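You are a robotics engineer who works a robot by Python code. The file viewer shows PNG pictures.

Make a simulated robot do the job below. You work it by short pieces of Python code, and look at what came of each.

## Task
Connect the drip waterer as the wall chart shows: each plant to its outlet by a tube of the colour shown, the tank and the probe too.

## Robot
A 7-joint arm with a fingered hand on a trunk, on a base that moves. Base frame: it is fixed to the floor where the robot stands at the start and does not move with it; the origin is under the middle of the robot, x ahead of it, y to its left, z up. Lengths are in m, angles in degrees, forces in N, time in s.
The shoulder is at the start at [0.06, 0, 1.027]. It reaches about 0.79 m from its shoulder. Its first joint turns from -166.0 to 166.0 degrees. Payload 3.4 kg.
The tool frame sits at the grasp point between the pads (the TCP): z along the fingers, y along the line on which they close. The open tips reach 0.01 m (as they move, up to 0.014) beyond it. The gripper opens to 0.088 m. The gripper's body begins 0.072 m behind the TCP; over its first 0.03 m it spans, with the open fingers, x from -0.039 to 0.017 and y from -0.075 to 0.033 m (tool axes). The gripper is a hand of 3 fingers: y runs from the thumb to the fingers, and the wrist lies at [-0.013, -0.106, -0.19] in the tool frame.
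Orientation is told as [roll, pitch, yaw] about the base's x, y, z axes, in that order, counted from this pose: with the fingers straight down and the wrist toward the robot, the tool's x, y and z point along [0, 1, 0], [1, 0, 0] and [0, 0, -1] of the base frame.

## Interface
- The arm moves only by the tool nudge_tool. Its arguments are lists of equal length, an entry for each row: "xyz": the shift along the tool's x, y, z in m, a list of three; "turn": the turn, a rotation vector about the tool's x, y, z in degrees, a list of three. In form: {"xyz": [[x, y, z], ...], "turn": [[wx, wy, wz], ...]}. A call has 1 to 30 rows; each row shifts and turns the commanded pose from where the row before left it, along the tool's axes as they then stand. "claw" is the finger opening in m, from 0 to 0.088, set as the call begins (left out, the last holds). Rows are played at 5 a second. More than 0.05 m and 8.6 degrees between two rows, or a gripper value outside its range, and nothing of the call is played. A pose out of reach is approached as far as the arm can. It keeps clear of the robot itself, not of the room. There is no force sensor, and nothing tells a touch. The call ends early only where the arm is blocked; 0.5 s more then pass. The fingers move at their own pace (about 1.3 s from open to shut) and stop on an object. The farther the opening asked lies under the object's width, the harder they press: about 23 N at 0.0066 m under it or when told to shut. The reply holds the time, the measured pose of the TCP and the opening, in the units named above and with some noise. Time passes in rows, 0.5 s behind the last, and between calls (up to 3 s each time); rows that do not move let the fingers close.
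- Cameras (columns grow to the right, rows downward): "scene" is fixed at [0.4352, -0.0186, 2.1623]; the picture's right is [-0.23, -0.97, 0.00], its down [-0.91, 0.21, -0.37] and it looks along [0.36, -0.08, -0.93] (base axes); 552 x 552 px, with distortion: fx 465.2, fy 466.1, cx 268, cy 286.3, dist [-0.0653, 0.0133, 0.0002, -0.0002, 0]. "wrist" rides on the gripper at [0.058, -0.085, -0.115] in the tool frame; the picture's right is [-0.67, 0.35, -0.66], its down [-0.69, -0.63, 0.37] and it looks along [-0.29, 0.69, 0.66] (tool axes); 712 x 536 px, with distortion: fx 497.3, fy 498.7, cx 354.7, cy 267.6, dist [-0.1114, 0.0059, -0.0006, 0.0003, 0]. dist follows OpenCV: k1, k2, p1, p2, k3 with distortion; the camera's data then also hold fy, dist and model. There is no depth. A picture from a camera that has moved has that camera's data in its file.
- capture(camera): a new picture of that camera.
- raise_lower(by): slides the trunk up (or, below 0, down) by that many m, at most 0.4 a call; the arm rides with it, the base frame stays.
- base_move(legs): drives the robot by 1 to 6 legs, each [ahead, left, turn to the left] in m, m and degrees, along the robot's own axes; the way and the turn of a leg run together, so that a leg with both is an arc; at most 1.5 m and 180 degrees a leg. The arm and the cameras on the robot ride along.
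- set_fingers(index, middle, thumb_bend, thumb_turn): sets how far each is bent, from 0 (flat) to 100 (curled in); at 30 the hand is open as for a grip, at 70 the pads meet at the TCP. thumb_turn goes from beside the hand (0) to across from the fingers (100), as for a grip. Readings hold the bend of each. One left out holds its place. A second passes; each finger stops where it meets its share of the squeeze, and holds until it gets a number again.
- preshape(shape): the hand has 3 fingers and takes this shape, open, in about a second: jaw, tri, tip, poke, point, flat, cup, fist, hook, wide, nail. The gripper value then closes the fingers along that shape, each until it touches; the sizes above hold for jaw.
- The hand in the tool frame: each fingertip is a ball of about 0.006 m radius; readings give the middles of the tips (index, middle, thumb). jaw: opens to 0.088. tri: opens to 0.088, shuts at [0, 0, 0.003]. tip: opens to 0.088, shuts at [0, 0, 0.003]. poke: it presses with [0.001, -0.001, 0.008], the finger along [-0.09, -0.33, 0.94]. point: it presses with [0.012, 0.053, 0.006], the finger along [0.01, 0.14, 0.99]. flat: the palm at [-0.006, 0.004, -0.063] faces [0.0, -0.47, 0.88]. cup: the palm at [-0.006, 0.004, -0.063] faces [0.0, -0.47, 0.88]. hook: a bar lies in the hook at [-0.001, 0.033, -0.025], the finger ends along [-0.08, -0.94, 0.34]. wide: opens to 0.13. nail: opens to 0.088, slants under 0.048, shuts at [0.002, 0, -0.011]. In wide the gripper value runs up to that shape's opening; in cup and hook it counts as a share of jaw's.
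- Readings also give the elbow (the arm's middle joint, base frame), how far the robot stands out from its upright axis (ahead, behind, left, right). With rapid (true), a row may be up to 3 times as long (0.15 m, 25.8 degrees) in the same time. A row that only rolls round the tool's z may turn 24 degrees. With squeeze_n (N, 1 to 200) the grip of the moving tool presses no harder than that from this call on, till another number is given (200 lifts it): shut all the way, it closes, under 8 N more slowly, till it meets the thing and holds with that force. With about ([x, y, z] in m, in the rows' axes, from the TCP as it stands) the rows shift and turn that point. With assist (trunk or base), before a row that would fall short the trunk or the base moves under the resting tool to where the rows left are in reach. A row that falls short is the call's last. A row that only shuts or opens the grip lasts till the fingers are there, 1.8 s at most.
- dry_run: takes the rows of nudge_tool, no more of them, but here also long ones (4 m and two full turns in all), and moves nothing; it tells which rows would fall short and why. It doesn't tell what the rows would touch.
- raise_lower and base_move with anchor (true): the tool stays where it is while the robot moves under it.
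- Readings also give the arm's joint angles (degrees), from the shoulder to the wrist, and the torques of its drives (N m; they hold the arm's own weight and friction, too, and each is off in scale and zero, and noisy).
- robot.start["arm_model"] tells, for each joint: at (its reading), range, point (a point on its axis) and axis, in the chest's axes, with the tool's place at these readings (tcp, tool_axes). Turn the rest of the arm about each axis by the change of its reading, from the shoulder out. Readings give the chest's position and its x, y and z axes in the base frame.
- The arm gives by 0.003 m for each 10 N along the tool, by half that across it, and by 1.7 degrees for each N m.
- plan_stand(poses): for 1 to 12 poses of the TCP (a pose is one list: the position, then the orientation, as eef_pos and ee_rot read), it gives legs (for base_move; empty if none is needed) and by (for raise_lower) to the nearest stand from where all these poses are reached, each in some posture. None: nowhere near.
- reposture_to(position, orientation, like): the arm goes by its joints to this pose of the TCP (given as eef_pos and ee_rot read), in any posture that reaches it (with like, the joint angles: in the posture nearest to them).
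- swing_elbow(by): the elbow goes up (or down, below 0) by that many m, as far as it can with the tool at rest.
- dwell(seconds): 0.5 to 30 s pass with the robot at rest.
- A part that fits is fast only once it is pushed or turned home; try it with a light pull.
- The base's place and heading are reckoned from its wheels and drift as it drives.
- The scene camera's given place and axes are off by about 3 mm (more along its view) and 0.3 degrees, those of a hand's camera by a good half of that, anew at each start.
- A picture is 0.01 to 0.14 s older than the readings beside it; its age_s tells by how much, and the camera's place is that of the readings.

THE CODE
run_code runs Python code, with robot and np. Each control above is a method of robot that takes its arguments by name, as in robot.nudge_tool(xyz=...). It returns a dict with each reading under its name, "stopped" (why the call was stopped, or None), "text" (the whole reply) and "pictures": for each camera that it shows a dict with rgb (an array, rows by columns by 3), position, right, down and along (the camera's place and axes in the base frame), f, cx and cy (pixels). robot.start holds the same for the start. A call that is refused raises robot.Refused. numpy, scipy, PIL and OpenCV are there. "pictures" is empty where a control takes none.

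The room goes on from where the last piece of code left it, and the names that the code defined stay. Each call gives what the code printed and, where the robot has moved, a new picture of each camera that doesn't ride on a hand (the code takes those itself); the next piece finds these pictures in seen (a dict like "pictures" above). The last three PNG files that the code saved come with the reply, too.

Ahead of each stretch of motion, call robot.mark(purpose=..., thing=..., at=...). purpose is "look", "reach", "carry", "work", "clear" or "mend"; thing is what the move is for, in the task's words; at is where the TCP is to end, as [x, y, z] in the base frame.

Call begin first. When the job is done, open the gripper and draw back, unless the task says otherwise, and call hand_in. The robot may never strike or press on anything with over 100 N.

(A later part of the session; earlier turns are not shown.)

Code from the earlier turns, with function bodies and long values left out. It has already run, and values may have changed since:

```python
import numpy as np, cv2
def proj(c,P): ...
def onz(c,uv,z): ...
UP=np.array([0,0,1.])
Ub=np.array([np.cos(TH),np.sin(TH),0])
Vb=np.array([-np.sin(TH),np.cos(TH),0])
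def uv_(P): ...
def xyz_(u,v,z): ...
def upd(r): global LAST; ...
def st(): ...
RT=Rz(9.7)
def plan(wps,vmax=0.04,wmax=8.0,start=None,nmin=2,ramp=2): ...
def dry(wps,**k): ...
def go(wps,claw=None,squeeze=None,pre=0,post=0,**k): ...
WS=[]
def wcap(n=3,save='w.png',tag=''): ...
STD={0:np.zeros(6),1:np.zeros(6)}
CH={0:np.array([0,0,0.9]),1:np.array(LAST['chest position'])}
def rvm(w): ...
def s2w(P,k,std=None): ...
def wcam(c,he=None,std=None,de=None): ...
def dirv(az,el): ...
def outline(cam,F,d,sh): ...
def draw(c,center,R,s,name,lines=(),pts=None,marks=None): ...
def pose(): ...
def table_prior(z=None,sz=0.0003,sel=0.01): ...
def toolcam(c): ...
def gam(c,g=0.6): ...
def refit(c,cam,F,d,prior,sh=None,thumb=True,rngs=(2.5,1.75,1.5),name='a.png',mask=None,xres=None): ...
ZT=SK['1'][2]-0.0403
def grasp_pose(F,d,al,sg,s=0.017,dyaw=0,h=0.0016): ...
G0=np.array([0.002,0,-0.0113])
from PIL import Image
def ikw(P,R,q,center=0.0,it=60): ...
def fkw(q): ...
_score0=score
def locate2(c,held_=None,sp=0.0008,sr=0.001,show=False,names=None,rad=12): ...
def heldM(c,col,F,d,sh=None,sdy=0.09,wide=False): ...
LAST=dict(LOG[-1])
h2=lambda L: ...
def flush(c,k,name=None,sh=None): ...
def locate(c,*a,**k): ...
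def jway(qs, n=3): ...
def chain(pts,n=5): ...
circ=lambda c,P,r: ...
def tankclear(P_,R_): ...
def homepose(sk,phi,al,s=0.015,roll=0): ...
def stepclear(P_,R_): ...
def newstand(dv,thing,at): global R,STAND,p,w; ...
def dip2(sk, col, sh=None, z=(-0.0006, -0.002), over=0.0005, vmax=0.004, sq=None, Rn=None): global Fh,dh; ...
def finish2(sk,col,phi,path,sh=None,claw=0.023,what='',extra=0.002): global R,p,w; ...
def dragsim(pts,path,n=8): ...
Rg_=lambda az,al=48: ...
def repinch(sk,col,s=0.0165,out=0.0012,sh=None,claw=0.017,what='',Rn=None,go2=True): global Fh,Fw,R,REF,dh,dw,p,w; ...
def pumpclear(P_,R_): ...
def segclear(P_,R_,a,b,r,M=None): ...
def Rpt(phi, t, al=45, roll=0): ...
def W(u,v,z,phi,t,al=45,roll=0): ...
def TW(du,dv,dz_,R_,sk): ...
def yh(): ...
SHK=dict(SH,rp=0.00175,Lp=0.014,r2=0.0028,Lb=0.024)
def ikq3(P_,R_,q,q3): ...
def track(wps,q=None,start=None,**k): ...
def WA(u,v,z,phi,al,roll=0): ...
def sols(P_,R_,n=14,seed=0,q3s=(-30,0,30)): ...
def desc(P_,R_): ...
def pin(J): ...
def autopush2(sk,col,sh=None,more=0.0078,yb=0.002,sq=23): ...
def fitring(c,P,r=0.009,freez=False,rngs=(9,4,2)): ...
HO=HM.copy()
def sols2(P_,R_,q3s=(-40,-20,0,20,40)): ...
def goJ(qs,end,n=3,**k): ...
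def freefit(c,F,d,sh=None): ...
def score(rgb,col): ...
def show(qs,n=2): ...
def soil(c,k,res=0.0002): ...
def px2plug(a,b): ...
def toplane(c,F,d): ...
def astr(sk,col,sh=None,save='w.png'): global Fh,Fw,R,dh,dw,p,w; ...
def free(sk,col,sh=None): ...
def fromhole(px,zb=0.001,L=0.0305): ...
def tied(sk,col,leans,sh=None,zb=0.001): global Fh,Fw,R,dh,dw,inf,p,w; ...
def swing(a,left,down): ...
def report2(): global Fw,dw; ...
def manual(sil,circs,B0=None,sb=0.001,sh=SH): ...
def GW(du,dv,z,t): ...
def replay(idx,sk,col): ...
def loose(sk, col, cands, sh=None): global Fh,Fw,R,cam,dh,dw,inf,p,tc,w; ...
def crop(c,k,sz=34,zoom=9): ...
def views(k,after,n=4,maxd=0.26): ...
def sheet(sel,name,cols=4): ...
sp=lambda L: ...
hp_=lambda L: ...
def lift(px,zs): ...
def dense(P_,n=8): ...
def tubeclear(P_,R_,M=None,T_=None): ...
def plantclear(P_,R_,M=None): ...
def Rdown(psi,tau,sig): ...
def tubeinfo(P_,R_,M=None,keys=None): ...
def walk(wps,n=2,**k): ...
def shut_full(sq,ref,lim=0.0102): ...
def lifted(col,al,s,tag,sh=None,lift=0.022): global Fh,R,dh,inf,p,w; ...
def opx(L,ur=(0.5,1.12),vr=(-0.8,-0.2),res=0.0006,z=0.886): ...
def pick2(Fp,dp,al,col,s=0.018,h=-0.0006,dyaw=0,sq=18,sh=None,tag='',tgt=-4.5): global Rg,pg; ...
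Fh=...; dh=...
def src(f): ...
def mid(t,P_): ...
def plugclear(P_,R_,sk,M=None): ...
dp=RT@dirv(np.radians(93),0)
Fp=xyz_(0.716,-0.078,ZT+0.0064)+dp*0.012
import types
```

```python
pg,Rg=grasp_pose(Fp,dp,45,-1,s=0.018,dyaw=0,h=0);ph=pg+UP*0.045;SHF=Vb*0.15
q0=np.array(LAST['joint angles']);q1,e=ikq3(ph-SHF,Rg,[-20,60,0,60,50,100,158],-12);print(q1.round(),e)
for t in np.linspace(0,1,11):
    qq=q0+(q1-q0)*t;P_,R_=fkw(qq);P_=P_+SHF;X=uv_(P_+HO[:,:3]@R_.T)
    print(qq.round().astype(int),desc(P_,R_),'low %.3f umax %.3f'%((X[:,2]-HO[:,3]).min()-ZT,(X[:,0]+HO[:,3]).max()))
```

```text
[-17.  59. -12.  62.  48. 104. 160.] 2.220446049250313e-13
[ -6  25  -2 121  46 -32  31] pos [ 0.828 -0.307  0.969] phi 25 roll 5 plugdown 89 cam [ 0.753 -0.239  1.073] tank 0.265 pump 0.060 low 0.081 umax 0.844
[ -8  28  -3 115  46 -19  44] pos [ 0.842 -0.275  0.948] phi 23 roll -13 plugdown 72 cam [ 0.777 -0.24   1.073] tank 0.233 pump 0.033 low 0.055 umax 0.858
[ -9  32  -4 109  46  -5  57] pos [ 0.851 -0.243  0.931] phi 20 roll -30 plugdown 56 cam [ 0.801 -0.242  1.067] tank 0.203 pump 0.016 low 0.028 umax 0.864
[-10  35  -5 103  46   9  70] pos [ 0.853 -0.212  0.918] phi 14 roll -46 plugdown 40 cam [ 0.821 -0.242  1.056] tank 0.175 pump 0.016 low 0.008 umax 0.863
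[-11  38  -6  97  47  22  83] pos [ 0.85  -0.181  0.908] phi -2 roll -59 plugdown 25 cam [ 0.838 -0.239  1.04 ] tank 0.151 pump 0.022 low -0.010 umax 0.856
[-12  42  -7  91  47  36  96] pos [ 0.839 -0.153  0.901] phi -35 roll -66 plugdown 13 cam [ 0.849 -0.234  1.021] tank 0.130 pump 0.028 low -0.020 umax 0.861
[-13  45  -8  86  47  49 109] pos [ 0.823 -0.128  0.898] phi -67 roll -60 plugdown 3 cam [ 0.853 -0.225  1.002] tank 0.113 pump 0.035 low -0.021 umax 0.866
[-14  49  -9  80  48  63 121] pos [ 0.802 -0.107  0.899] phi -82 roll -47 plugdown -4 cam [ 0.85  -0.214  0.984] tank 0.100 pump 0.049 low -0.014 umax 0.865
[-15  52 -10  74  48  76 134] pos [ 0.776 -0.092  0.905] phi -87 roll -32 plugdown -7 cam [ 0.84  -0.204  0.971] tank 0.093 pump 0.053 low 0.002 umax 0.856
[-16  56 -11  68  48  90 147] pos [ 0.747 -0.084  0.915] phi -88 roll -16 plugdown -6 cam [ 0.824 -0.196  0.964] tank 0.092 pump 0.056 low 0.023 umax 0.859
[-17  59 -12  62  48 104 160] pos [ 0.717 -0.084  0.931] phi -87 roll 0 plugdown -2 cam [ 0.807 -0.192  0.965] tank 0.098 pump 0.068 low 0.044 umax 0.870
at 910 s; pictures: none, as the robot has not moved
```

```python
qs=[q0,[-9,19,-4,114,46,-5,57],[-12,26,-7,96,47,36,96],[-15,41,-10,76,48,76,134],q1]
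for qq,P_,R_ in jway(qs,3):
    P_=P_+SHF;X=uv_(P_+HO[:,:3]@R_.T);wr=uv_(P_+R_@np.array([-0.013,-0.106,-0.19]))
    print(qq.round().astype(int),desc(P_,R_),'low %.3f umax %.3f'%((X[:,2]-HO[:,3]).min()-ZT,(X[:,0]+HO[:,3]).max()),wr.round(2))
```

```text
[ -6  25  -2 121  46 -32  31] pos [ 0.828 -0.307  0.969] phi 25 roll 5 plugdown 89 cam [ 0.753 -0.239  1.073] tank 0.265 pump 0.060 low 0.081 umax 0.844 [ 0.65 -0.26  1.07]
[ -8  21  -3 119  46 -21  42] pos [ 0.839 -0.278  0.994] phi 24 roll -9 plugdown 75 cam [ 0.764 -0.238  1.111] tank 0.241 pump 0.073 low 0.101 umax 0.855 [ 0.66 -0.26  1.1 ]
[ -9  19  -4 115  46 -10  53] pos [ 0.847 -0.249  1.013] phi 25 roll -22 plugdown 61 cam [ 0.775 -0.239  1.139] tank 0.222 pump 0.084 low 0.112 umax 0.862 [ 0.67 -0.26  1.13]
[-10  19  -4 112  46   2  63] pos [ 0.85  -0.222  1.021] phi 25 roll -36 plugdown 47 cam [ 0.788 -0.241  1.151] tank 0.205 pump 0.083 low 0.112 umax 0.864 [ 0.68 -0.25  1.14]
[-10  21  -5 107  46  13  74] pos [ 0.852 -0.196  1.024] phi 22 roll -50 plugdown 35 cam [ 0.805 -0.241  1.153] tank 0.189 pump 0.078 low 0.109 umax 0.864 [ 0.7  -0.25  1.15]
[-11  23  -6 102  47  24  85] pos [ 0.852 -0.172  1.024] phi 14 roll -63 plugdown 23 cam [ 0.821 -0.24   1.148] tank 0.170 pump 0.074 low 0.102 umax 0.861 [ 0.72 -0.25  1.16]
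[-12  26  -7  96  47  36  96] pos [ 0.847 -0.149  1.024] phi -11 roll -72 plugdown 12 cam [ 0.834 -0.235  1.139] tank 0.149 pump 0.075 low 0.098 umax 0.854 [ 0.73 -0.24  1.17]
[-13  29  -8  91  47  47 106] pos [ 0.838 -0.128  1.021] phi -56 roll -72 plugdown 3 cam [ 0.843 -0.228  1.125] tank 0.131 pump 0.082 low 0.095 umax 0.855 [ 0.75 -0.24  1.17]
[-14  33  -9  85  48  58 117] pos [ 0.824 -0.11   1.012] phi -80 roll -62 plugdown -4 cam [ 0.848 -0.22   1.104] tank 0.115 pump 0.092 low 0.090 umax 0.861 [ 0.77 -0.23  1.17]
[-14  38 -10  79  48  70 128] pos [ 0.805 -0.096  0.999] phi -88 roll -49 plugdown -8 cam [ 0.847 -0.21   1.078] tank 0.103 pump 0.101 low 0.084 umax 0.862 [ 0.78 -0.23  1.16]
[-15  44 -10  73  48  81 139] pos [ 0.781 -0.086  0.983] phi -89 roll -34 plugdown -9 cam [ 0.841 -0.202  1.047] tank 0.095 pump 0.103 low 0.078 umax 0.857 [ 0.8  -0.22  1.14]
[-16  51 -11  68  48  92 149] pos [ 0.751 -0.082  0.958] phi -88 roll -17 plugdown -7 cam [ 0.827 -0.195  1.008] tank 0.090 pump 0.090 low 0.066 umax 0.859 [ 0.82 -0.21  1.11]
[-17  59 -12  62  48 104 160] pos [ 0.717 -0.084  0.931] phi -87 roll 0 plugdown -2 cam [ 0.807 -0.192  0.965] tank 0.098 pump 0.068 low 0.044 umax 0.870 [ 0.83 -0.19  1.07]
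at 910 s; pictures: none, as the robot has not moved
```

```python
robot.mark(purpose='reach',thing='left plug of the black probe cord',at=list(map(float,pg)))
upd(robot.base_move(legs=[[-0.002,0.15,0]]));print(LAST['robot x, y, heading'],uv_(LAST['chest position']))
STD[6]=STD[5].copy();STD[6][:3]=s2w(np.array(LAST['chest position']),5)-np.array(LAST['chest position']);CH[6]=np.array(LAST['chest position']);STAND=6;st()
w=wcap(n=2,tag='stand 6');p,R=pose()
q0=np.array(LAST['joint angles']);q1,e=ikq3(ph,Rg,[-20,60,0,60,50,100,158],-12)
qs=[q0,[-9,19,-4,114,46,-5,57],[-12,26,-7,96,47,36,96],[-15,41,-10,76,48,76,134],q1]
wps=goJ(qs,(ph,Rg),3);Q=track(wps,start=(p,R),vmax=0.035,wmax=7.5);print(Q[::2].round().astype(int));dry(wps,start=(p,R),vmax=0.035,wmax=7.5)
```

```text
[0.2982, -0.2367, 8.8] [ 0.2495 -0.283   1.0854]
t 911.7 uvz [ 0.8343 -0.3056  0.9607] rpy [47.8, -4.5, -55.6] gap 0.0181 q [-6.6, 24.7, -2.2, 121.4, 45.7, -32.2, 31.3] elb [ 0.4488 -0.2741  1.3088]
   tips [[0.0019, 0.014, -0.0099], [-0.0072, -0.0031, -0.0395], [0.0018, -0.0156, -0.0108]] bend [71.0, 93.0, 50.0, 100.0] tq [1.26, -9.02, -0.72, -3.83, -0.13, -0.55, -0.03]
[[ -6  24  -2 121  47 -30  32   0]
 [ -4  21   1 118  48 -20  40   0]
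 [ -3  19   3 115  55  -9  44   0]
 [-20  20 -17 111  63   7  52   0]
 [-27  23 -24 105  59  21  69   0]
 [-28  26 -26  99  58  34  83   0]
 [-27  30 -26  93  57  47  97   0]
 [-26  34 -26  87  57  59 109   0]
 [-25  38 -25  81  57  71 121   0]
 [-24  44 -24  75  56  82 132   0]
 [-23  50 -23  70  56  92 143   0]
 [-23  56 -22  65  55 101 152   0]
 [-22  60 -21  62  55 106 158   0]]
25 rows: every row is in reach
fingertips at the last pose, as now bent (base frame): [[0.706, 0.035, 0.93], [0.727, 0.025, 0.958], [0.736, 0.041, 0.931]]
at 912 s; pictures: scene, w.png
```

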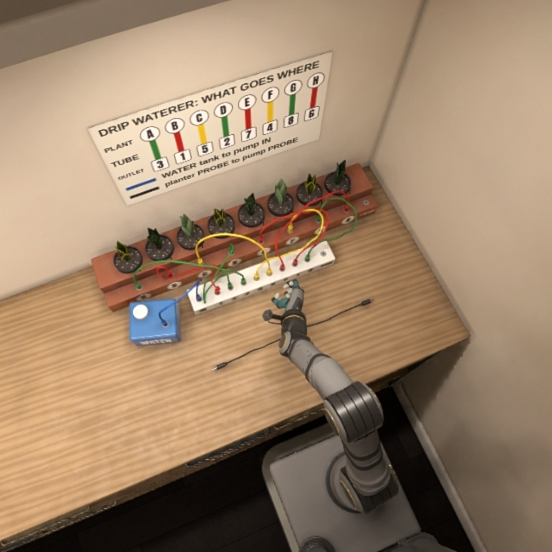

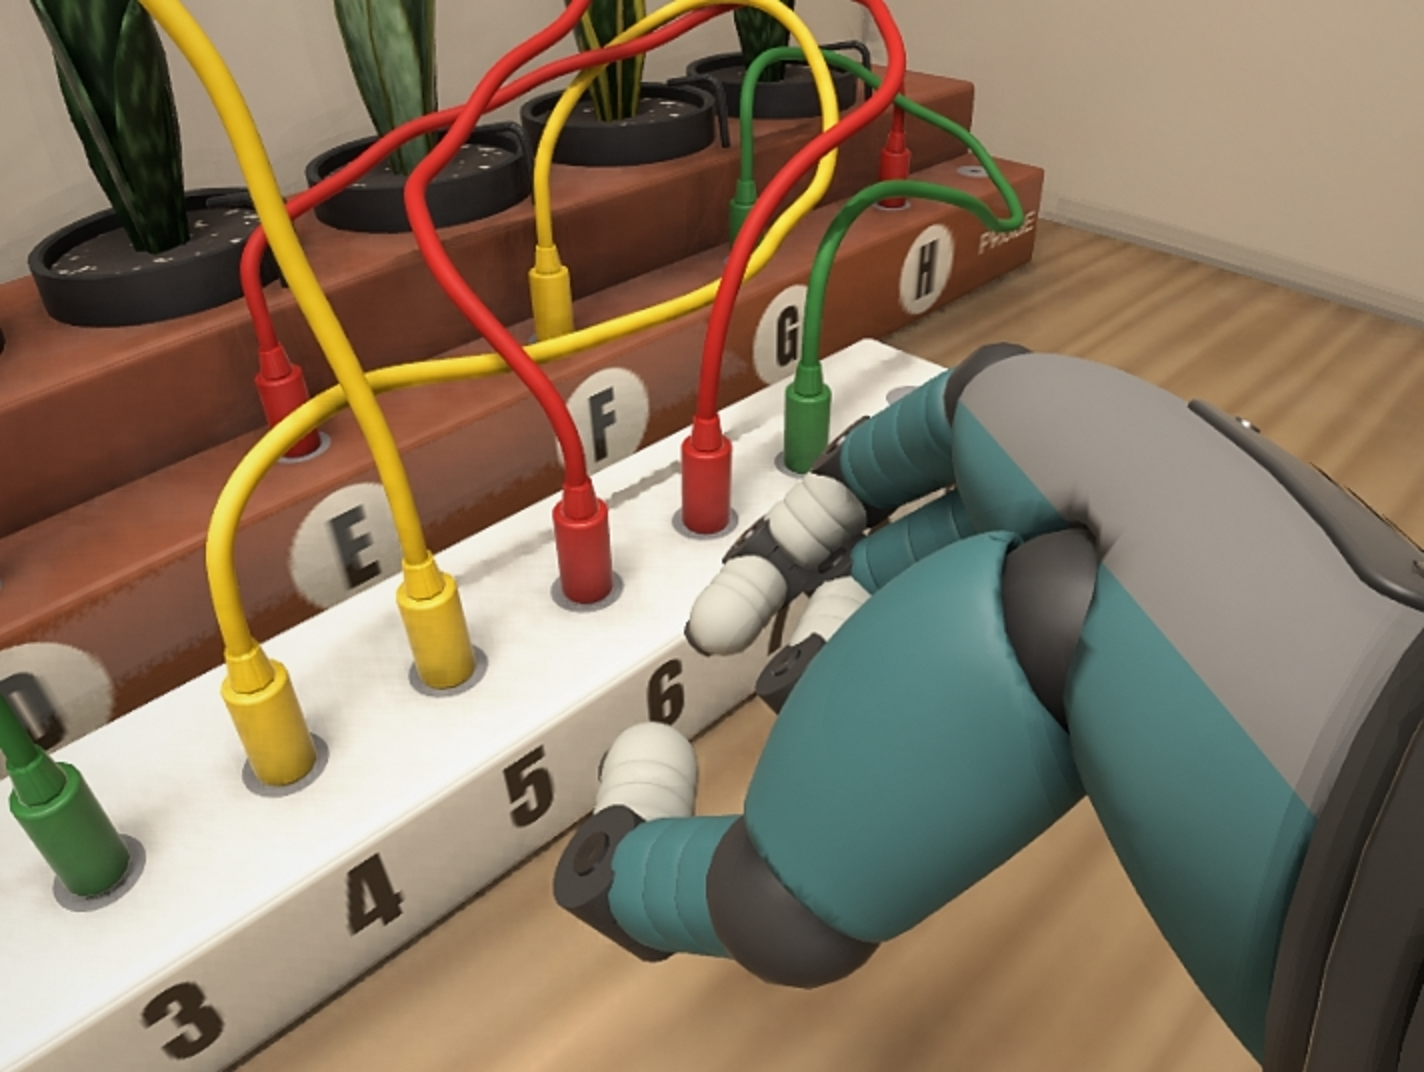

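```python
def restand2(c,iters=3):
    # stand offset from the socket rings in one picture
    for i in range(iters):
        locate2(c,sp=0.004,sr=0.004);de=c['de'];o=wcam(c)['position'];k=c['stand']
        yaw=np.array([0,0,de[5]])*0.7;ctr=CH[k]+STD[k][:3]
        sh=de[:3]-np.cross(yaw,o-ctr);sh[2]=0;STD[k]=STD[k]+np.r_[sh,yaw];print('de',(de*1e3).round(1),'STD',(STD[k]*1e3).round(1),{a:len(b) for a,b in c['rings'].items()},len(c['lm']))
    return locate2(c)
restand2(w);print((w['de']*1e3).round(1))
for k in ['3','4','5','6','7','8','E']:
    try: flush(w,k)
    except Exception as e: print(k,'not in view')
p,R=pose();wps=goJ(qs,(ph,Rg),3)
go(wps,start=(p,R),vmax=0.035,wmax=7.5,claw=0.025);st()
w=wcap(n=3,tag='K L hover');p,R=locate(w)
```

```text
de [-0.5  1.1 -0.5  0.5  0.1  3.4] STD [ 1.1  0.6  0.  -0.  -0.   3.9] {'3': 34, '4': 34, '5': 34, '6': 33} 2
de [-0.  -0.1 -0.4  0.9  0.1  1.3] STD [ 1.3  0.   0.  -0.  -0.   4.8] {'3': 36, '4': 33, '5': 33, '6': 34} 2
de [-0.  -0.1 -0.4  1.1  0.1  0.7] STD [ 1.3 -0.3  0.  -0.  -0.   5.3] {'3': 36, '4': 34, '5': 34, '6': 33} 2
[ 0.   0.2 -0.4  0.3  0.2 -0. ]
3 ring off [-0.  0.] r 9.0 39 | gap -0.3 tilt [-0.5 -0. ] 74 0.22
4 ring off [0. 0.] r 9.0 39 | gap -0.2 tilt [0.3 1.3] 78 0.2
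5 ring off [ 0. -0.] r 9.0 40 | gap -0.4 tilt [ 0.  -0.7] 72 0.21
6 ring off [0. 0.] r 8.9 39 | gap 0.2 tilt [0.7 0.8] 74 0.26
7 ring off [ 0.1 -0.1] r 8.9 40 | gap -0.2 tilt [1.3 1.1] 80 0.19
8 ring off [ 0.  -0.7] r 9.5 23 | gap -0.7 tilt [-0.4 -0.6] 76 0.25
E ring off [-0.4 -0.3] r 8.7 21 | gap 0.0 tilt [-0.  -0.3] 81 0.16
t 917.4 uvz [ 0.7169 -0.0769  0.9224] rpy [-45.0, 0.1, -167.5] gap 0.0238 q [-21.7, 60.0, -20.6, 62.1, 54.3, 106.0, 157.2] elb [ 0.5399 -0.2098  1.1883]
   tips [[0.002, 0.0175, -0.0105], [-0.0072, -0.0031, -0.0395], [0.0008, -0.019, -0.0112]] bend [70.0, 93.0, 50.0, 100.0] tq [1.08, -13.66, -1.73, -3.85, 0.22, 0.47, 0.0]
at 917 s; pictures: scene, w.png
```

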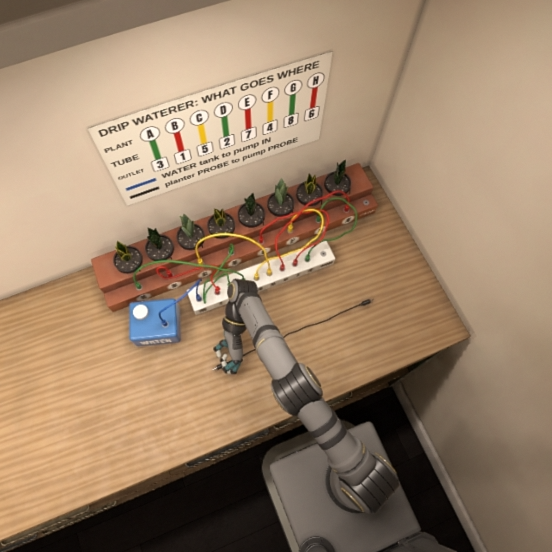

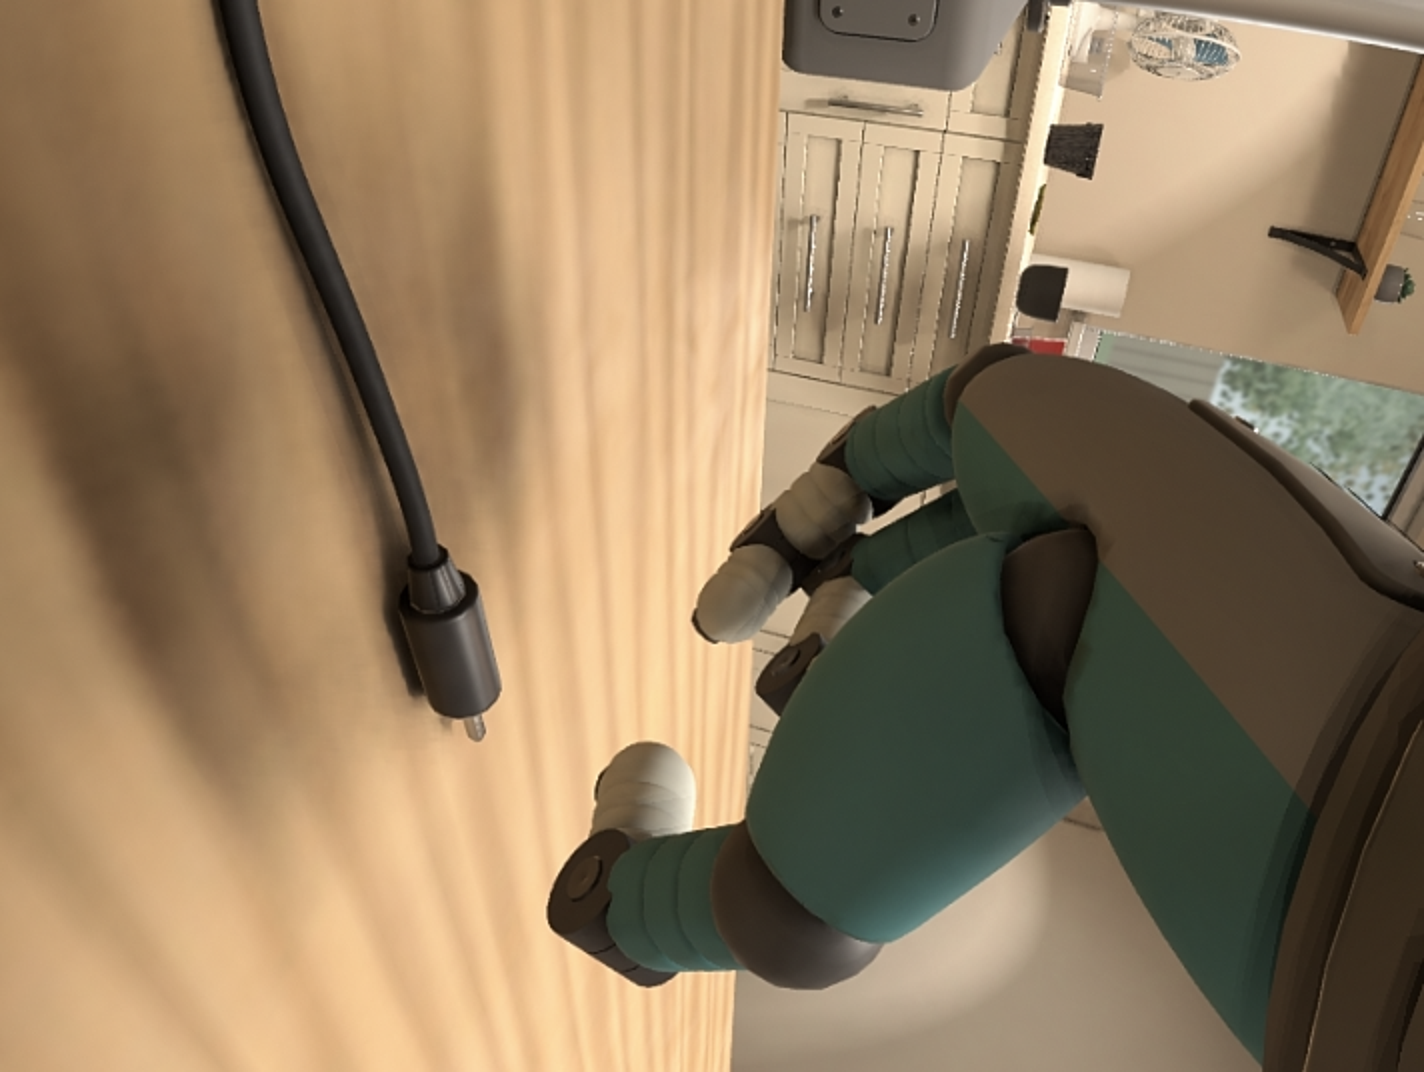

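```python
cam=wcam(w,de=w.get('de'));A_=onz(cam,np.array([[434/2,588/2.],[472/2,700/2.]]),ZT+0.0064);d0=A_[1]-A_[0];d0/=np.linalg.norm(d0);print(uv_(A_),np.linalg.norm(A_[1]-A_[0]))
pri=table_prior(ZT+0.0064,0.0006,0.015)
F1,d1,_=refit(w,cam,A_[1]-d0*0.0005,d0,pri,rngs=(5,3.5,2.5),name=None,sh=SHK)
Fp,dp,i_=refit(w,cam,F1,d1,pri,rngs=(2.5,1.5),name='a.png',sh=SHK)
print(uv_(Fp-dp*0.012),np.degrees(np.arctan2(dp@Vb,dp@Ub)),dp[2],(Fp-dp*0.012)[2]-ZT,i_['n'],i_['med'],i_['sd'])
sc=np.clip(score(w['rgb'],'k'),0,1);Image.fromarray((sc*255).astype(np.uint8)).crop((150,240,420,420)).resize((1080,720),Image.NEAREST).save('b.png')
```

```text
[[ 0.7182 -0.0929  0.8862]
 [ 0.7149 -0.0633  0.8862]] 0.02980439232908605
[ 0.7178 -0.0775  0.8868] 93.57785048717261 5.0990699251455246e-05 0.006954729597733911 64 0.13 [0.21 0.26 0.15 0.5  0.77]
at 917 s; pictures: a.png, b.png
```

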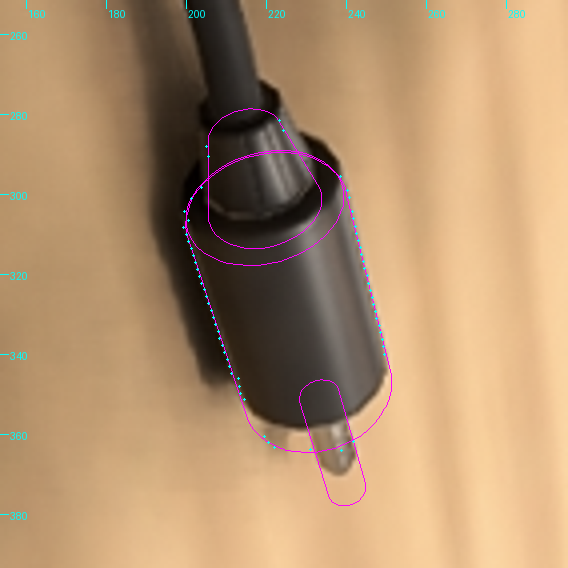

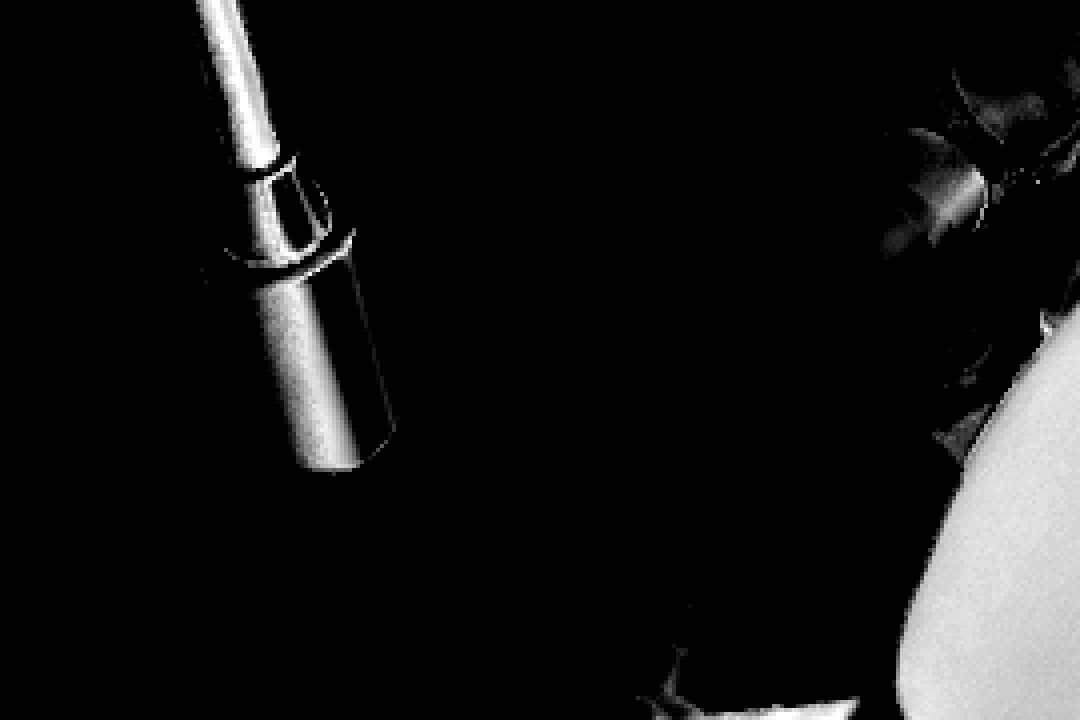

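```python
Fp,dp,i_=refit(w,cam,Fp-dp*0.0032,dp,pri,rngs=(3,2.5,1.5),name='a.png',sh=SHK)
print(uv_(Fp-dp*0.012),np.degrees(np.arctan2(dp@Vb,dp@Ub)),dp[2],(Fp-dp*0.012)[2]-ZT,i_['n'],i_['med'],i_['sd'])
print(w['rgb'][330,200:254:3].tolist())
_score1=score
def score(rgb,col):
    if col!='k': return _score1(rgb,col)
    f=rgb.astype(np.float32);r,g,b=f[...,0],f[...,1],f[...,2];m=(r+g+b)/3
    return np.minimum(np.minimum((17+0.15*m-(r-b))/12,(125-m)/35),(r-g+7)/5)
sc=np.clip(score(w['rgb'],'k'),0,1);Image.fromarray((sc*255).astype(np.uint8)).crop((150,240,420,420)).resize((1080,720),Image.NEAREST).save('b.png')
```

```text
[ 0.7175 -0.0797  0.8864] 94.95847877378425 -0.013295992410561418 0.006558571139026914 87 0.19 [0.3  0.27 0.22 0.37 0.57]
[[58, 45, 33], [30, 22, 13], [28, 18, 8], [44, 32, 19], [42, 32, 21], [46, 37, 27], [49, 40, 32], [53, 45, 39], [56, 49, 44], [62, 55, 51], [69, 64, 59], [98, 92, 87], [129, 122, 116], [115, 105, 96], [106, 94, 86], [114, 105, 98], [225, 195, 161], [238, 197, 150]]
at 917 s; pictures: a.png, b.png
```

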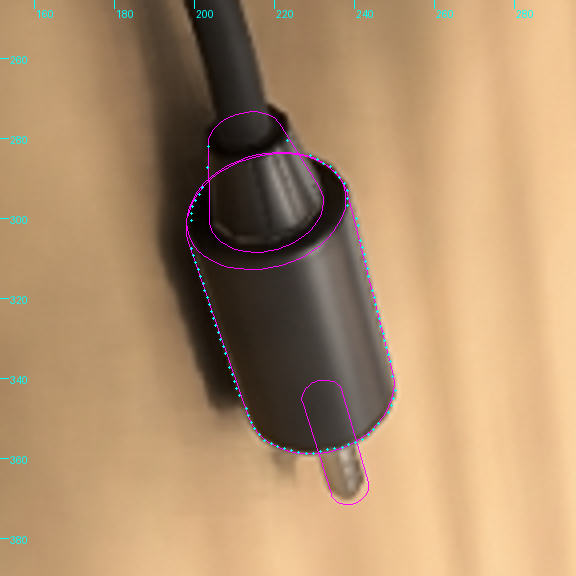

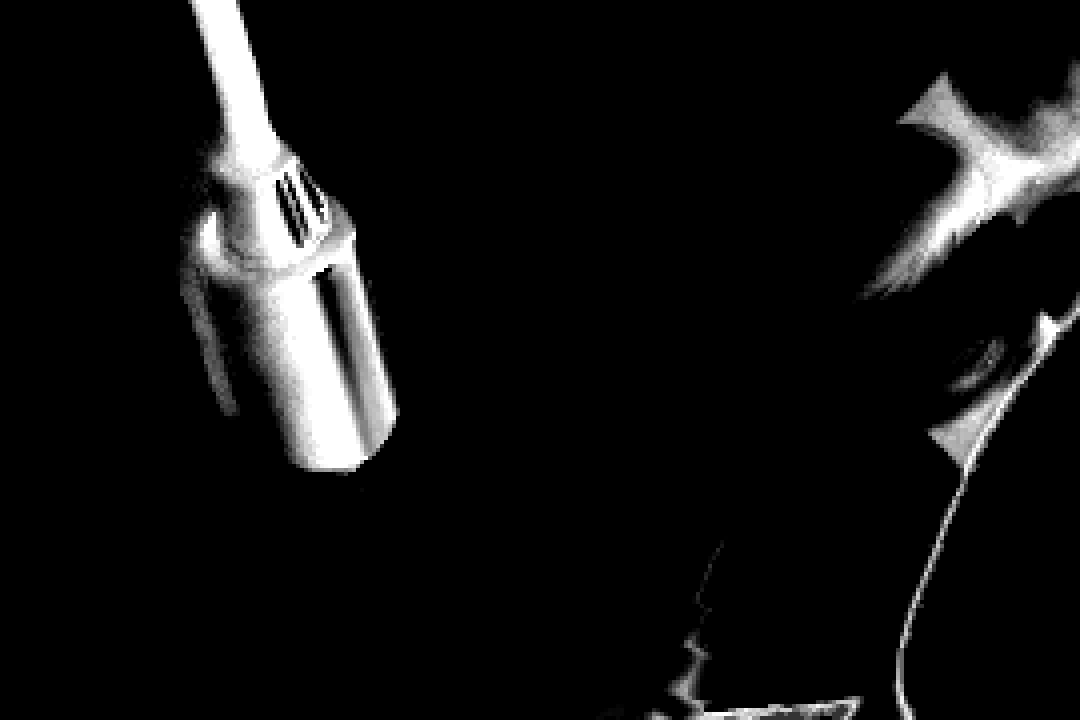

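```python
def score(rgb,col):
    if col!='k': return _score1(rgb,col)
    f=rgb.astype(np.float32);r,g,b=f[...,0],f[...,1],f[...,2];m=(r+g+b)/3
    return np.minimum(np.minimum((24+0.1*m-(r-b))/12,(135-m)/40),(r-g+7)/5)
SHK['Lb']=0.0243
dp=dp-UP*dp[2];dp/=np.linalg.norm(dp)
pick2(Fp,dp,45,'k',s=0.0182,h=0.0,sh=SHK,tag='K L')
```

```text
down [0.  0.2 0.1]
set [-0.1  0.6 -2.2]
  gap 0.0123 [ 1.6  0.3 -4.7]
  gap 0.0078 [ 0.9  0.2 -4.3]
t 922.5 uvz [ 0.7179 -0.0751  0.9022] rpy [-44.9, 0.0, -165.6] gap 0.0078 q [-22.1, 64.1, -21.3, 58.7, 54.6, 106.5, 155.8] elb [ 0.5474 -0.2061  1.1687]
   tips [[0.0027, 0.0087, -0.0097], [-0.0071, -0.0016, -0.0501], [0.0011, -0.013, -0.0122]] bend [74.0, 100.0, 50.0, 100.0] tq [1.26, -13.77, -1.43, -3.63, 0.29, 0.66, 0.02]
held al 44.8 dy -0.015 s -17.2 out 1.4 n 54 med 0.07 scores [59, 56, 42, 19, 12, 8] x idx 2.7 thumb 1.1
at 923 s; pictures: scene, w.png, a.png
```

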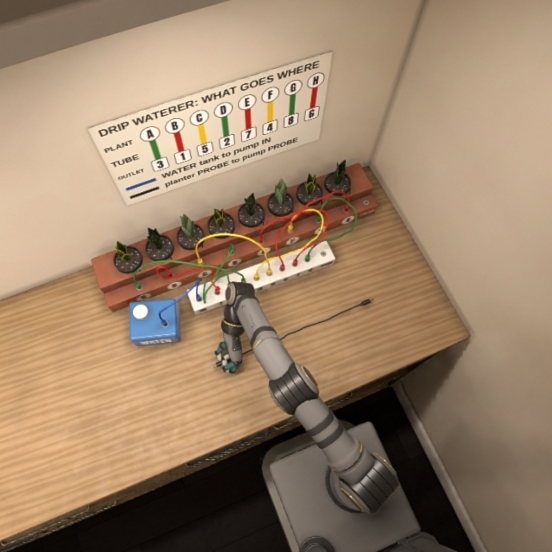

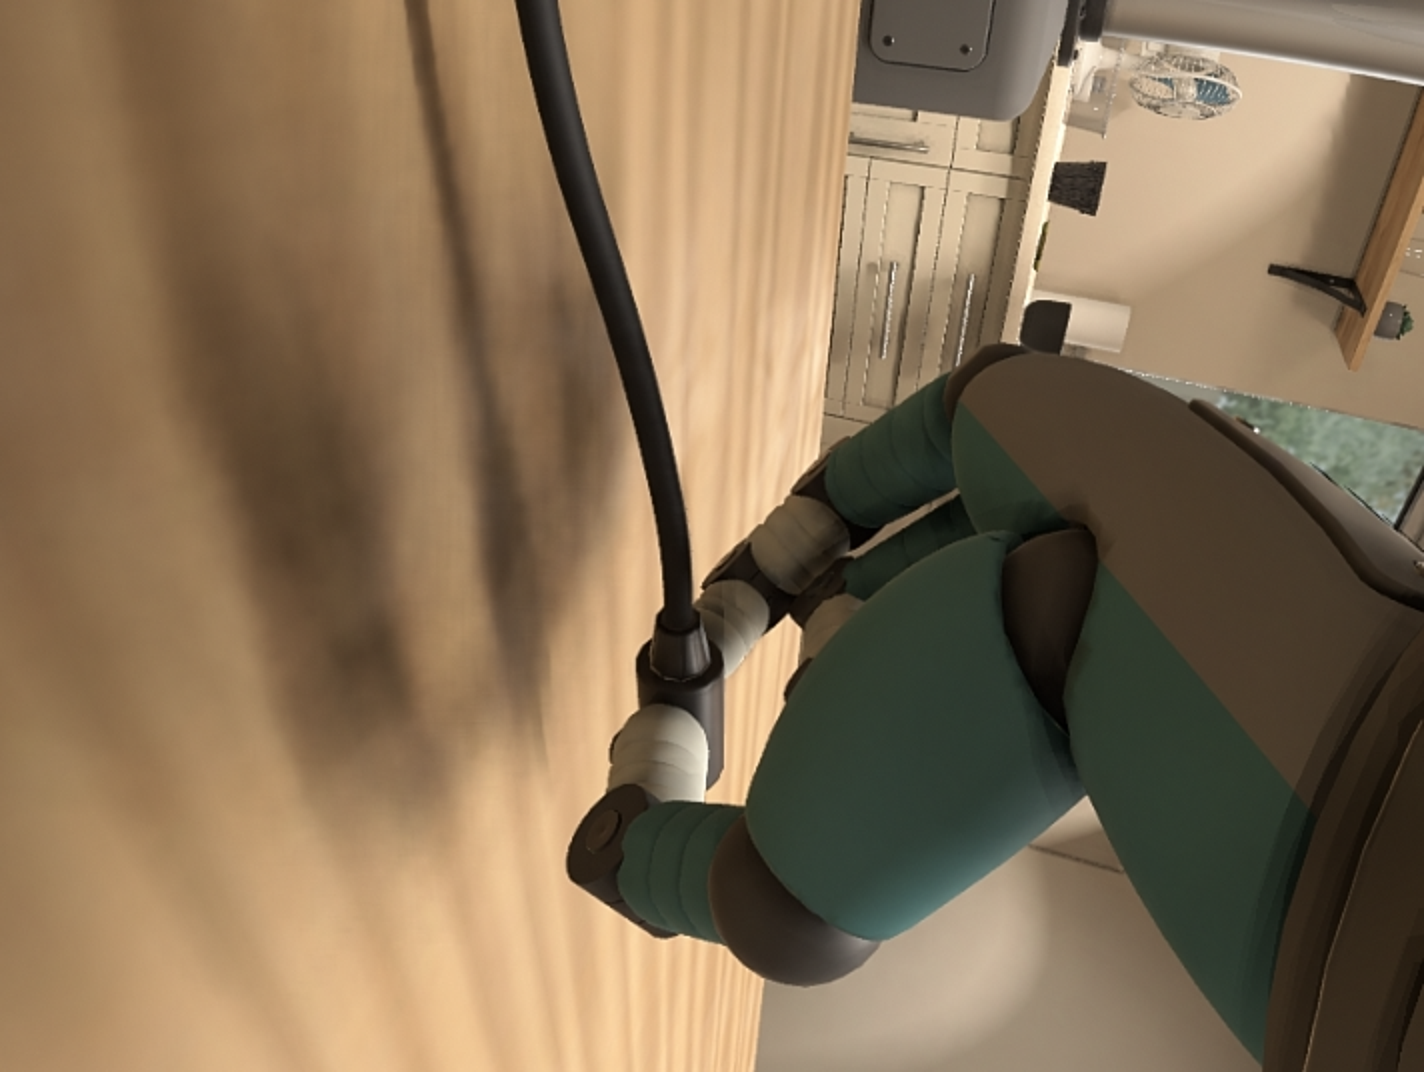

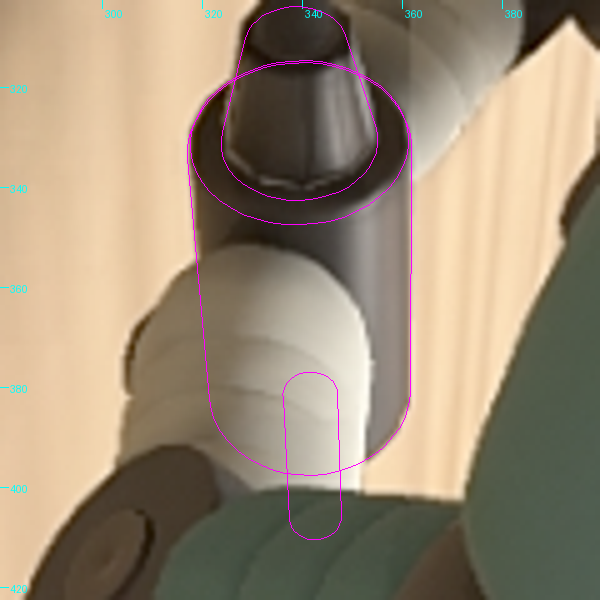

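```python
print(desc(p,R))
wps=[W(0.73,-0.095,0.955,-76,0.10),W(0.755,-0.145,1.01,-48,0.28),W(0.785,-0.23,1.04,-15,0.45),W(0.805,-0.33,1.04,8,0.58),W(0.815,-0.42,1.03,18,0.68)]
Q=track(wps,start=(p,R),vmax=0.025,wmax=6);x,t,poses=plan(wps,start=(p,R),vmax=0.025,wmax=6)
for q_,(P_,R_) in list(zip(Q,poses))[::2]:
    X=uv_(P_+HO[:,:3]@R_.T);print(q_.round().astype(int),desc(P_,R_),'umax %.3f'%(X[:,0]+HO[:,3]).max())
dry(wps,start=(p,R),vmax=0.025,wmax=6)
# second part, after the sidestep back (tested here by shifting the goals)
w2=[W(0.815,-0.57,1.03,18,0.68),W(0.87,-0.65,1.005,22,0.85),W(0.94,-0.68,0.98,24,0.97),WA(0.99,-0.675,0.972,24,44,0)]
w2s_=[(a+Vb*0.15,b) for a,b in w2];Q2=track(w2s_[1:],q=Q[-1][:7],start=w2s_[0],vmax=0.02,wmax=4);print(Q2.round().astype(int))
```

```text
pos [ 0.719 -0.086  0.908] phi -85 roll -0 plugdown -0 cam [ 0.813 -0.191  0.943] tank 0.098 pump 0.052
[-23  64 -22  57  53 108 157   0] pos [ 0.721 -0.087  0.918] phi -83 roll -0 plugdown 1 cam [ 0.817 -0.188  0.956] tank 0.097 pump 0.054 umax 0.880
[-21  65 -18  43  43 115 163   6] pos [ 0.73  -0.095  0.955] phi -76 roll -0 plugdown 9 cam [ 0.837 -0.178  1.006] tank 0.098 pump 0.084 umax 0.896
[-14  72   6  21  17 115 168  60] pos [ 0.739 -0.109  0.98 ] phi -66 roll -1 plugdown 14 cam [ 0.856 -0.167  1.043] tank 0.108 pump 0.115 umax 0.906
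[-15  66   9  26   3 115 160  98] pos [ 0.748 -0.128  0.998] phi -56 roll -1 plugdown 20 cam [ 0.869 -0.159  1.072] tank 0.124 pump 0.124 umax 0.909
[-18  65   2  25  -4 115 147  99] pos [ 0.757 -0.149  1.013] phi -46 roll -0 plugdown 26 cam [ 0.877 -0.153  1.094] tank 0.143 pump 0.129 umax 0.904
[-21  68 -10  17  -6 115 132  77] pos [ 0.766 -0.173  1.026] phi -35 roll -1 plugdown 31 cam [ 0.879 -0.151  1.115] tank 0.164 pump 0.137 umax 0.897
[-26  56 -18  39 -10 115 121   0] pos [ 0.776 -0.2    1.036] phi -25 roll -1 plugdown 36 cam [ 0.875 -0.155  1.131] tank 0.188 pump 0.142 umax 0.892
[-28  47 -20  55 -17 100 114   0] pos [ 0.785 -0.232  1.04 ] phi -14 roll -0 plugdown 41 cam [ 0.868 -0.166  1.14 ] tank 0.215 pump 0.143 umax 0.883
[-28  37 -21  72 -23  82 109   0] pos [ 0.795 -0.274  1.04 ] phi -4 roll -1 plugdown 46 cam [ 0.855 -0.195  1.146] tank 0.250 pump 0.140 umax 0.869
[-26  29 -23  85 -29  65 103   0] pos [ 0.804 -0.32   1.04 ] phi 6 roll -0 plugdown 51 cam [ 0.839 -0.233  1.15 ] tank 0.283 pump 0.134 umax 0.852
[-22  24 -24  93 -31  51  98   0] pos [ 0.81  -0.368  1.038] phi 12 roll -0 plugdown 56 cam [ 0.826 -0.279  1.151] tank 0.321 pump 0.128 umax 0.838
[-16  22 -25  97 -31  38  92   0] pos [ 0.814 -0.41   1.032] phi 17 roll -0 plugdown 60 cam [ 0.815 -0.322  1.147] tank 0.356 pump 0.120 umax 0.833
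24 rows: would fall short: row 4, 5, 6, 7, 8, 9 (row 4: joint 6, 7 at its end (1 is at the shoulder); short by 0.006 m and 2.0 degrees; another posture of the arm reaches the last pose; with assist the robot looks for a place from which the rows are in reach)
fingertips at the last pose, as now bent (base frame): [[0.877, -0.284, 1.027], [0.855, -0.284, 1.063], [0.866, -0.266, 1.029]]
[[-13  23 -25  98 -30  33  90   0]
 [-10  24 -25  98 -28  29  88   0]
 [ -6  25 -23  97 -26  25  85   0]
 [ -1  27 -21  95 -23  20  82   0]
 [  4  29 -18  93 -20  16  79   0]
 [  9  32 -14  91 -18  13  76   0]
 [ 14  36 -10  87 -16  10  74   0]
 [ 18  39  -6  83 -15   9  72   0]
 [ 21  43  -2  78 -14   8  70   0]
 [ 23  48   1  73 -14   7  69   0]
 [ 24  52   3  67 -13   7  69   0]
 [ 24  57   3  60 -13   8  69   0]
 [ 23  60   4  54 -13  10  70   0]
 [ 22  62   4  51 -12  11  70   0]]
at 923 s; pictures: scene
```

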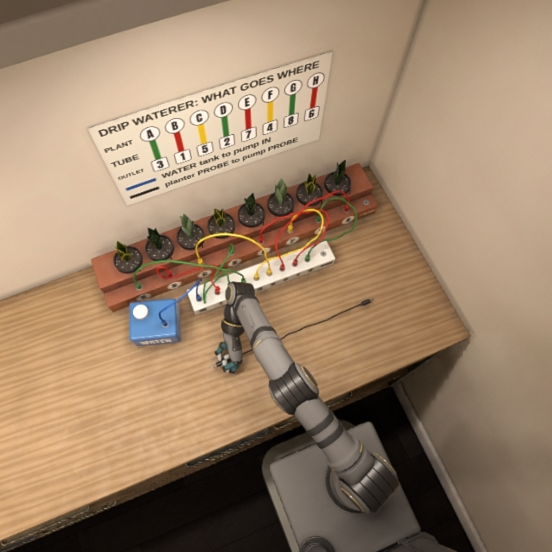

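```python
wps=[W(0.712,-0.10,0.948,-81,0.14),W(0.708,-0.15,0.995,-60,0.38),W(0.74,-0.23,1.03,-27,0.54),W(0.785,-0.325,1.037,3,0.61),W(0.815,-0.42,1.03,18,0.65)]
Q=track(wps,start=(p,R),vmax=0.025,wmax=6);x,t,poses=plan(wps,start=(p,R),vmax=0.025,wmax=6)
for q_,(P_,R_) in list(zip(Q,poses))[::2]:
    X=uv_(P_+HO[:,:3]@R_.T);print(q_.round().astype(int),desc(P_,R_),'umax %.3f'%(X[:,0]+HO[:,3]).max())
dry(wps,start=(p,R),vmax=0.025,wmax=6)
```

```text
[-23  62 -22  60  53 107 157   0] pos [ 0.717 -0.088  0.916] phi -84 roll -0 plugdown 2 cam [ 0.812 -0.19   0.956] tank 0.100 pump 0.059 umax 0.875
[-28  58 -26  60  46 110 162   0] pos [ 0.712 -0.1    0.948] phi -81 roll -0 plugdown 12 cam [ 0.811 -0.188  1.006] tank 0.110 pump 0.096 umax 0.871
[-31  56 -30  57  37 113 159   0] pos [ 0.71  -0.118  0.97 ] phi -73 roll -1 plugdown 21 cam [ 0.817 -0.182  1.045] tank 0.125 pump 0.128 umax 0.867
[-35  54 -33  58  27 114 155   0] pos [ 0.708 -0.139  0.987] phi -64 roll -1 plugdown 30 cam [ 0.818 -0.175  1.074] tank 0.144 pump 0.149 umax 0.857
[-39  50 -36  61  16 111 148   0] pos [ 0.709 -0.161  1.002] phi -55 roll -1 plugdown 36 cam [ 0.818 -0.171  1.098] tank 0.164 pump 0.158 umax 0.842
[-42  47 -38  66   7 106 139   0] pos [ 0.719 -0.187  1.016] phi -44 roll -1 plugdown 41 cam [ 0.821 -0.17   1.118] tank 0.186 pump 0.162 umax 0.838
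[-45  43 -39  71  -2  98 131   0] pos [ 0.733 -0.214  1.027] phi -33 roll -1 plugdown 46 cam [ 0.823 -0.173  1.133] tank 0.208 pump 0.162 umax 0.839
[-47  38 -41  79 -10  86 123   0] pos [ 0.747 -0.246  1.032] phi -21 roll -0 plugdown 50 cam [ 0.821 -0.185  1.141] tank 0.234 pump 0.160 umax 0.837
[-46  33 -42  86 -16  74 114   0] pos [ 0.765 -0.282  1.035] phi -10 roll -0 plugdown 52 cam [ 0.821 -0.206  1.146] tank 0.263 pump 0.154 umax 0.835
[-43  29 -43  92 -21  60 105   0] pos [ 0.784 -0.321  1.037] phi 2 roll -0 plugdown 54 cam [ 0.818 -0.236  1.149] tank 0.289 pump 0.143 umax 0.831
[-37  27 -43  95 -22  48  95   0] pos [ 0.8   -0.368  1.035] phi 10 roll -0 plugdown 56 cam [ 0.818 -0.279  1.149] tank 0.322 pump 0.131 umax 0.830
[-28  26 -41  96 -19  38  84   0] pos [ 0.812 -0.41   1.031] phi 17 roll -0 plugdown 58 cam [ 0.817 -0.321  1.145] tank 0.354 pump 0.120 umax 0.832
24 rows: every row is in reach
fingertips at the last pose, as now bent (base frame): [[0.878, -0.284, 1.027], [0.856, -0.284, 1.064], [0.867, -0.266, 1.029]]
at 923 s; pictures: scene
```

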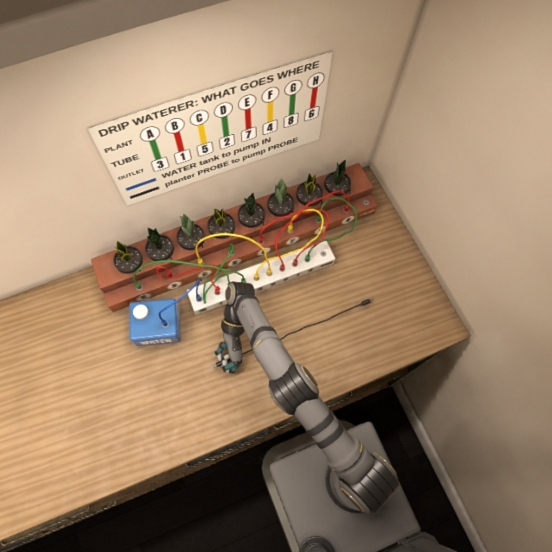

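```python
wps=[W(0.712,-0.102,0.942,-81,0.14),W(0.708,-0.155,0.982,-60,0.38),W(0.74,-0.235,1.02,-27,0.54),W(0.785,-0.325,1.033,3,0.61),W(0.815,-0.42,1.03,18,0.65)]
robot.mark(purpose='carry',thing='black probe cord plug to the planter PROBE socket',at=list(map(float,homepose('PR',24,45,s=0.035)[0])))
go(wps,start=(p,R),vmax=0.023,wmax=5.5,squeeze=14);st()
w=wcap(n=2,tag='K L mid');p,R=pose();Fh,dh,inf=heldM(w,'k',Fh,dh,SHK);tc=toolcam(w)
draw(gam(w,0.7),proj(tc,Fh-dh*0.009),60,5,'a.png',outline(tc,Fh,dh,SHK))
```

```text
t 928.3 uvz [ 0.8157 -0.4201  1.015 ] rpy [13.3, 0.2, -62.8] gap 0.0084 q [-25.9, 27.9, -40.5, 95.3, -16.9, 36.4, 80.6] elb [ 0.4503 -0.2412  1.3028]
   tips [[0.0032, 0.0088, -0.0106], [-0.0071, -0.0016, -0.0501], [0.003, -0.0125, -0.0118]] bend [74.0, 100.0, 50.0, 100.0] tq [1.67, -9.62, -2.15, -4.44, -0.13, -0.35, -0.06]
held al 39.3 dy -0.043 s -17.7 out 0.9 n 56 med 0.15 scores [53, 53, 52, 51, 49, 48] x idx 3.2 thumb 3.0
at 928 s; pictures: scene, w.png, a.png
```

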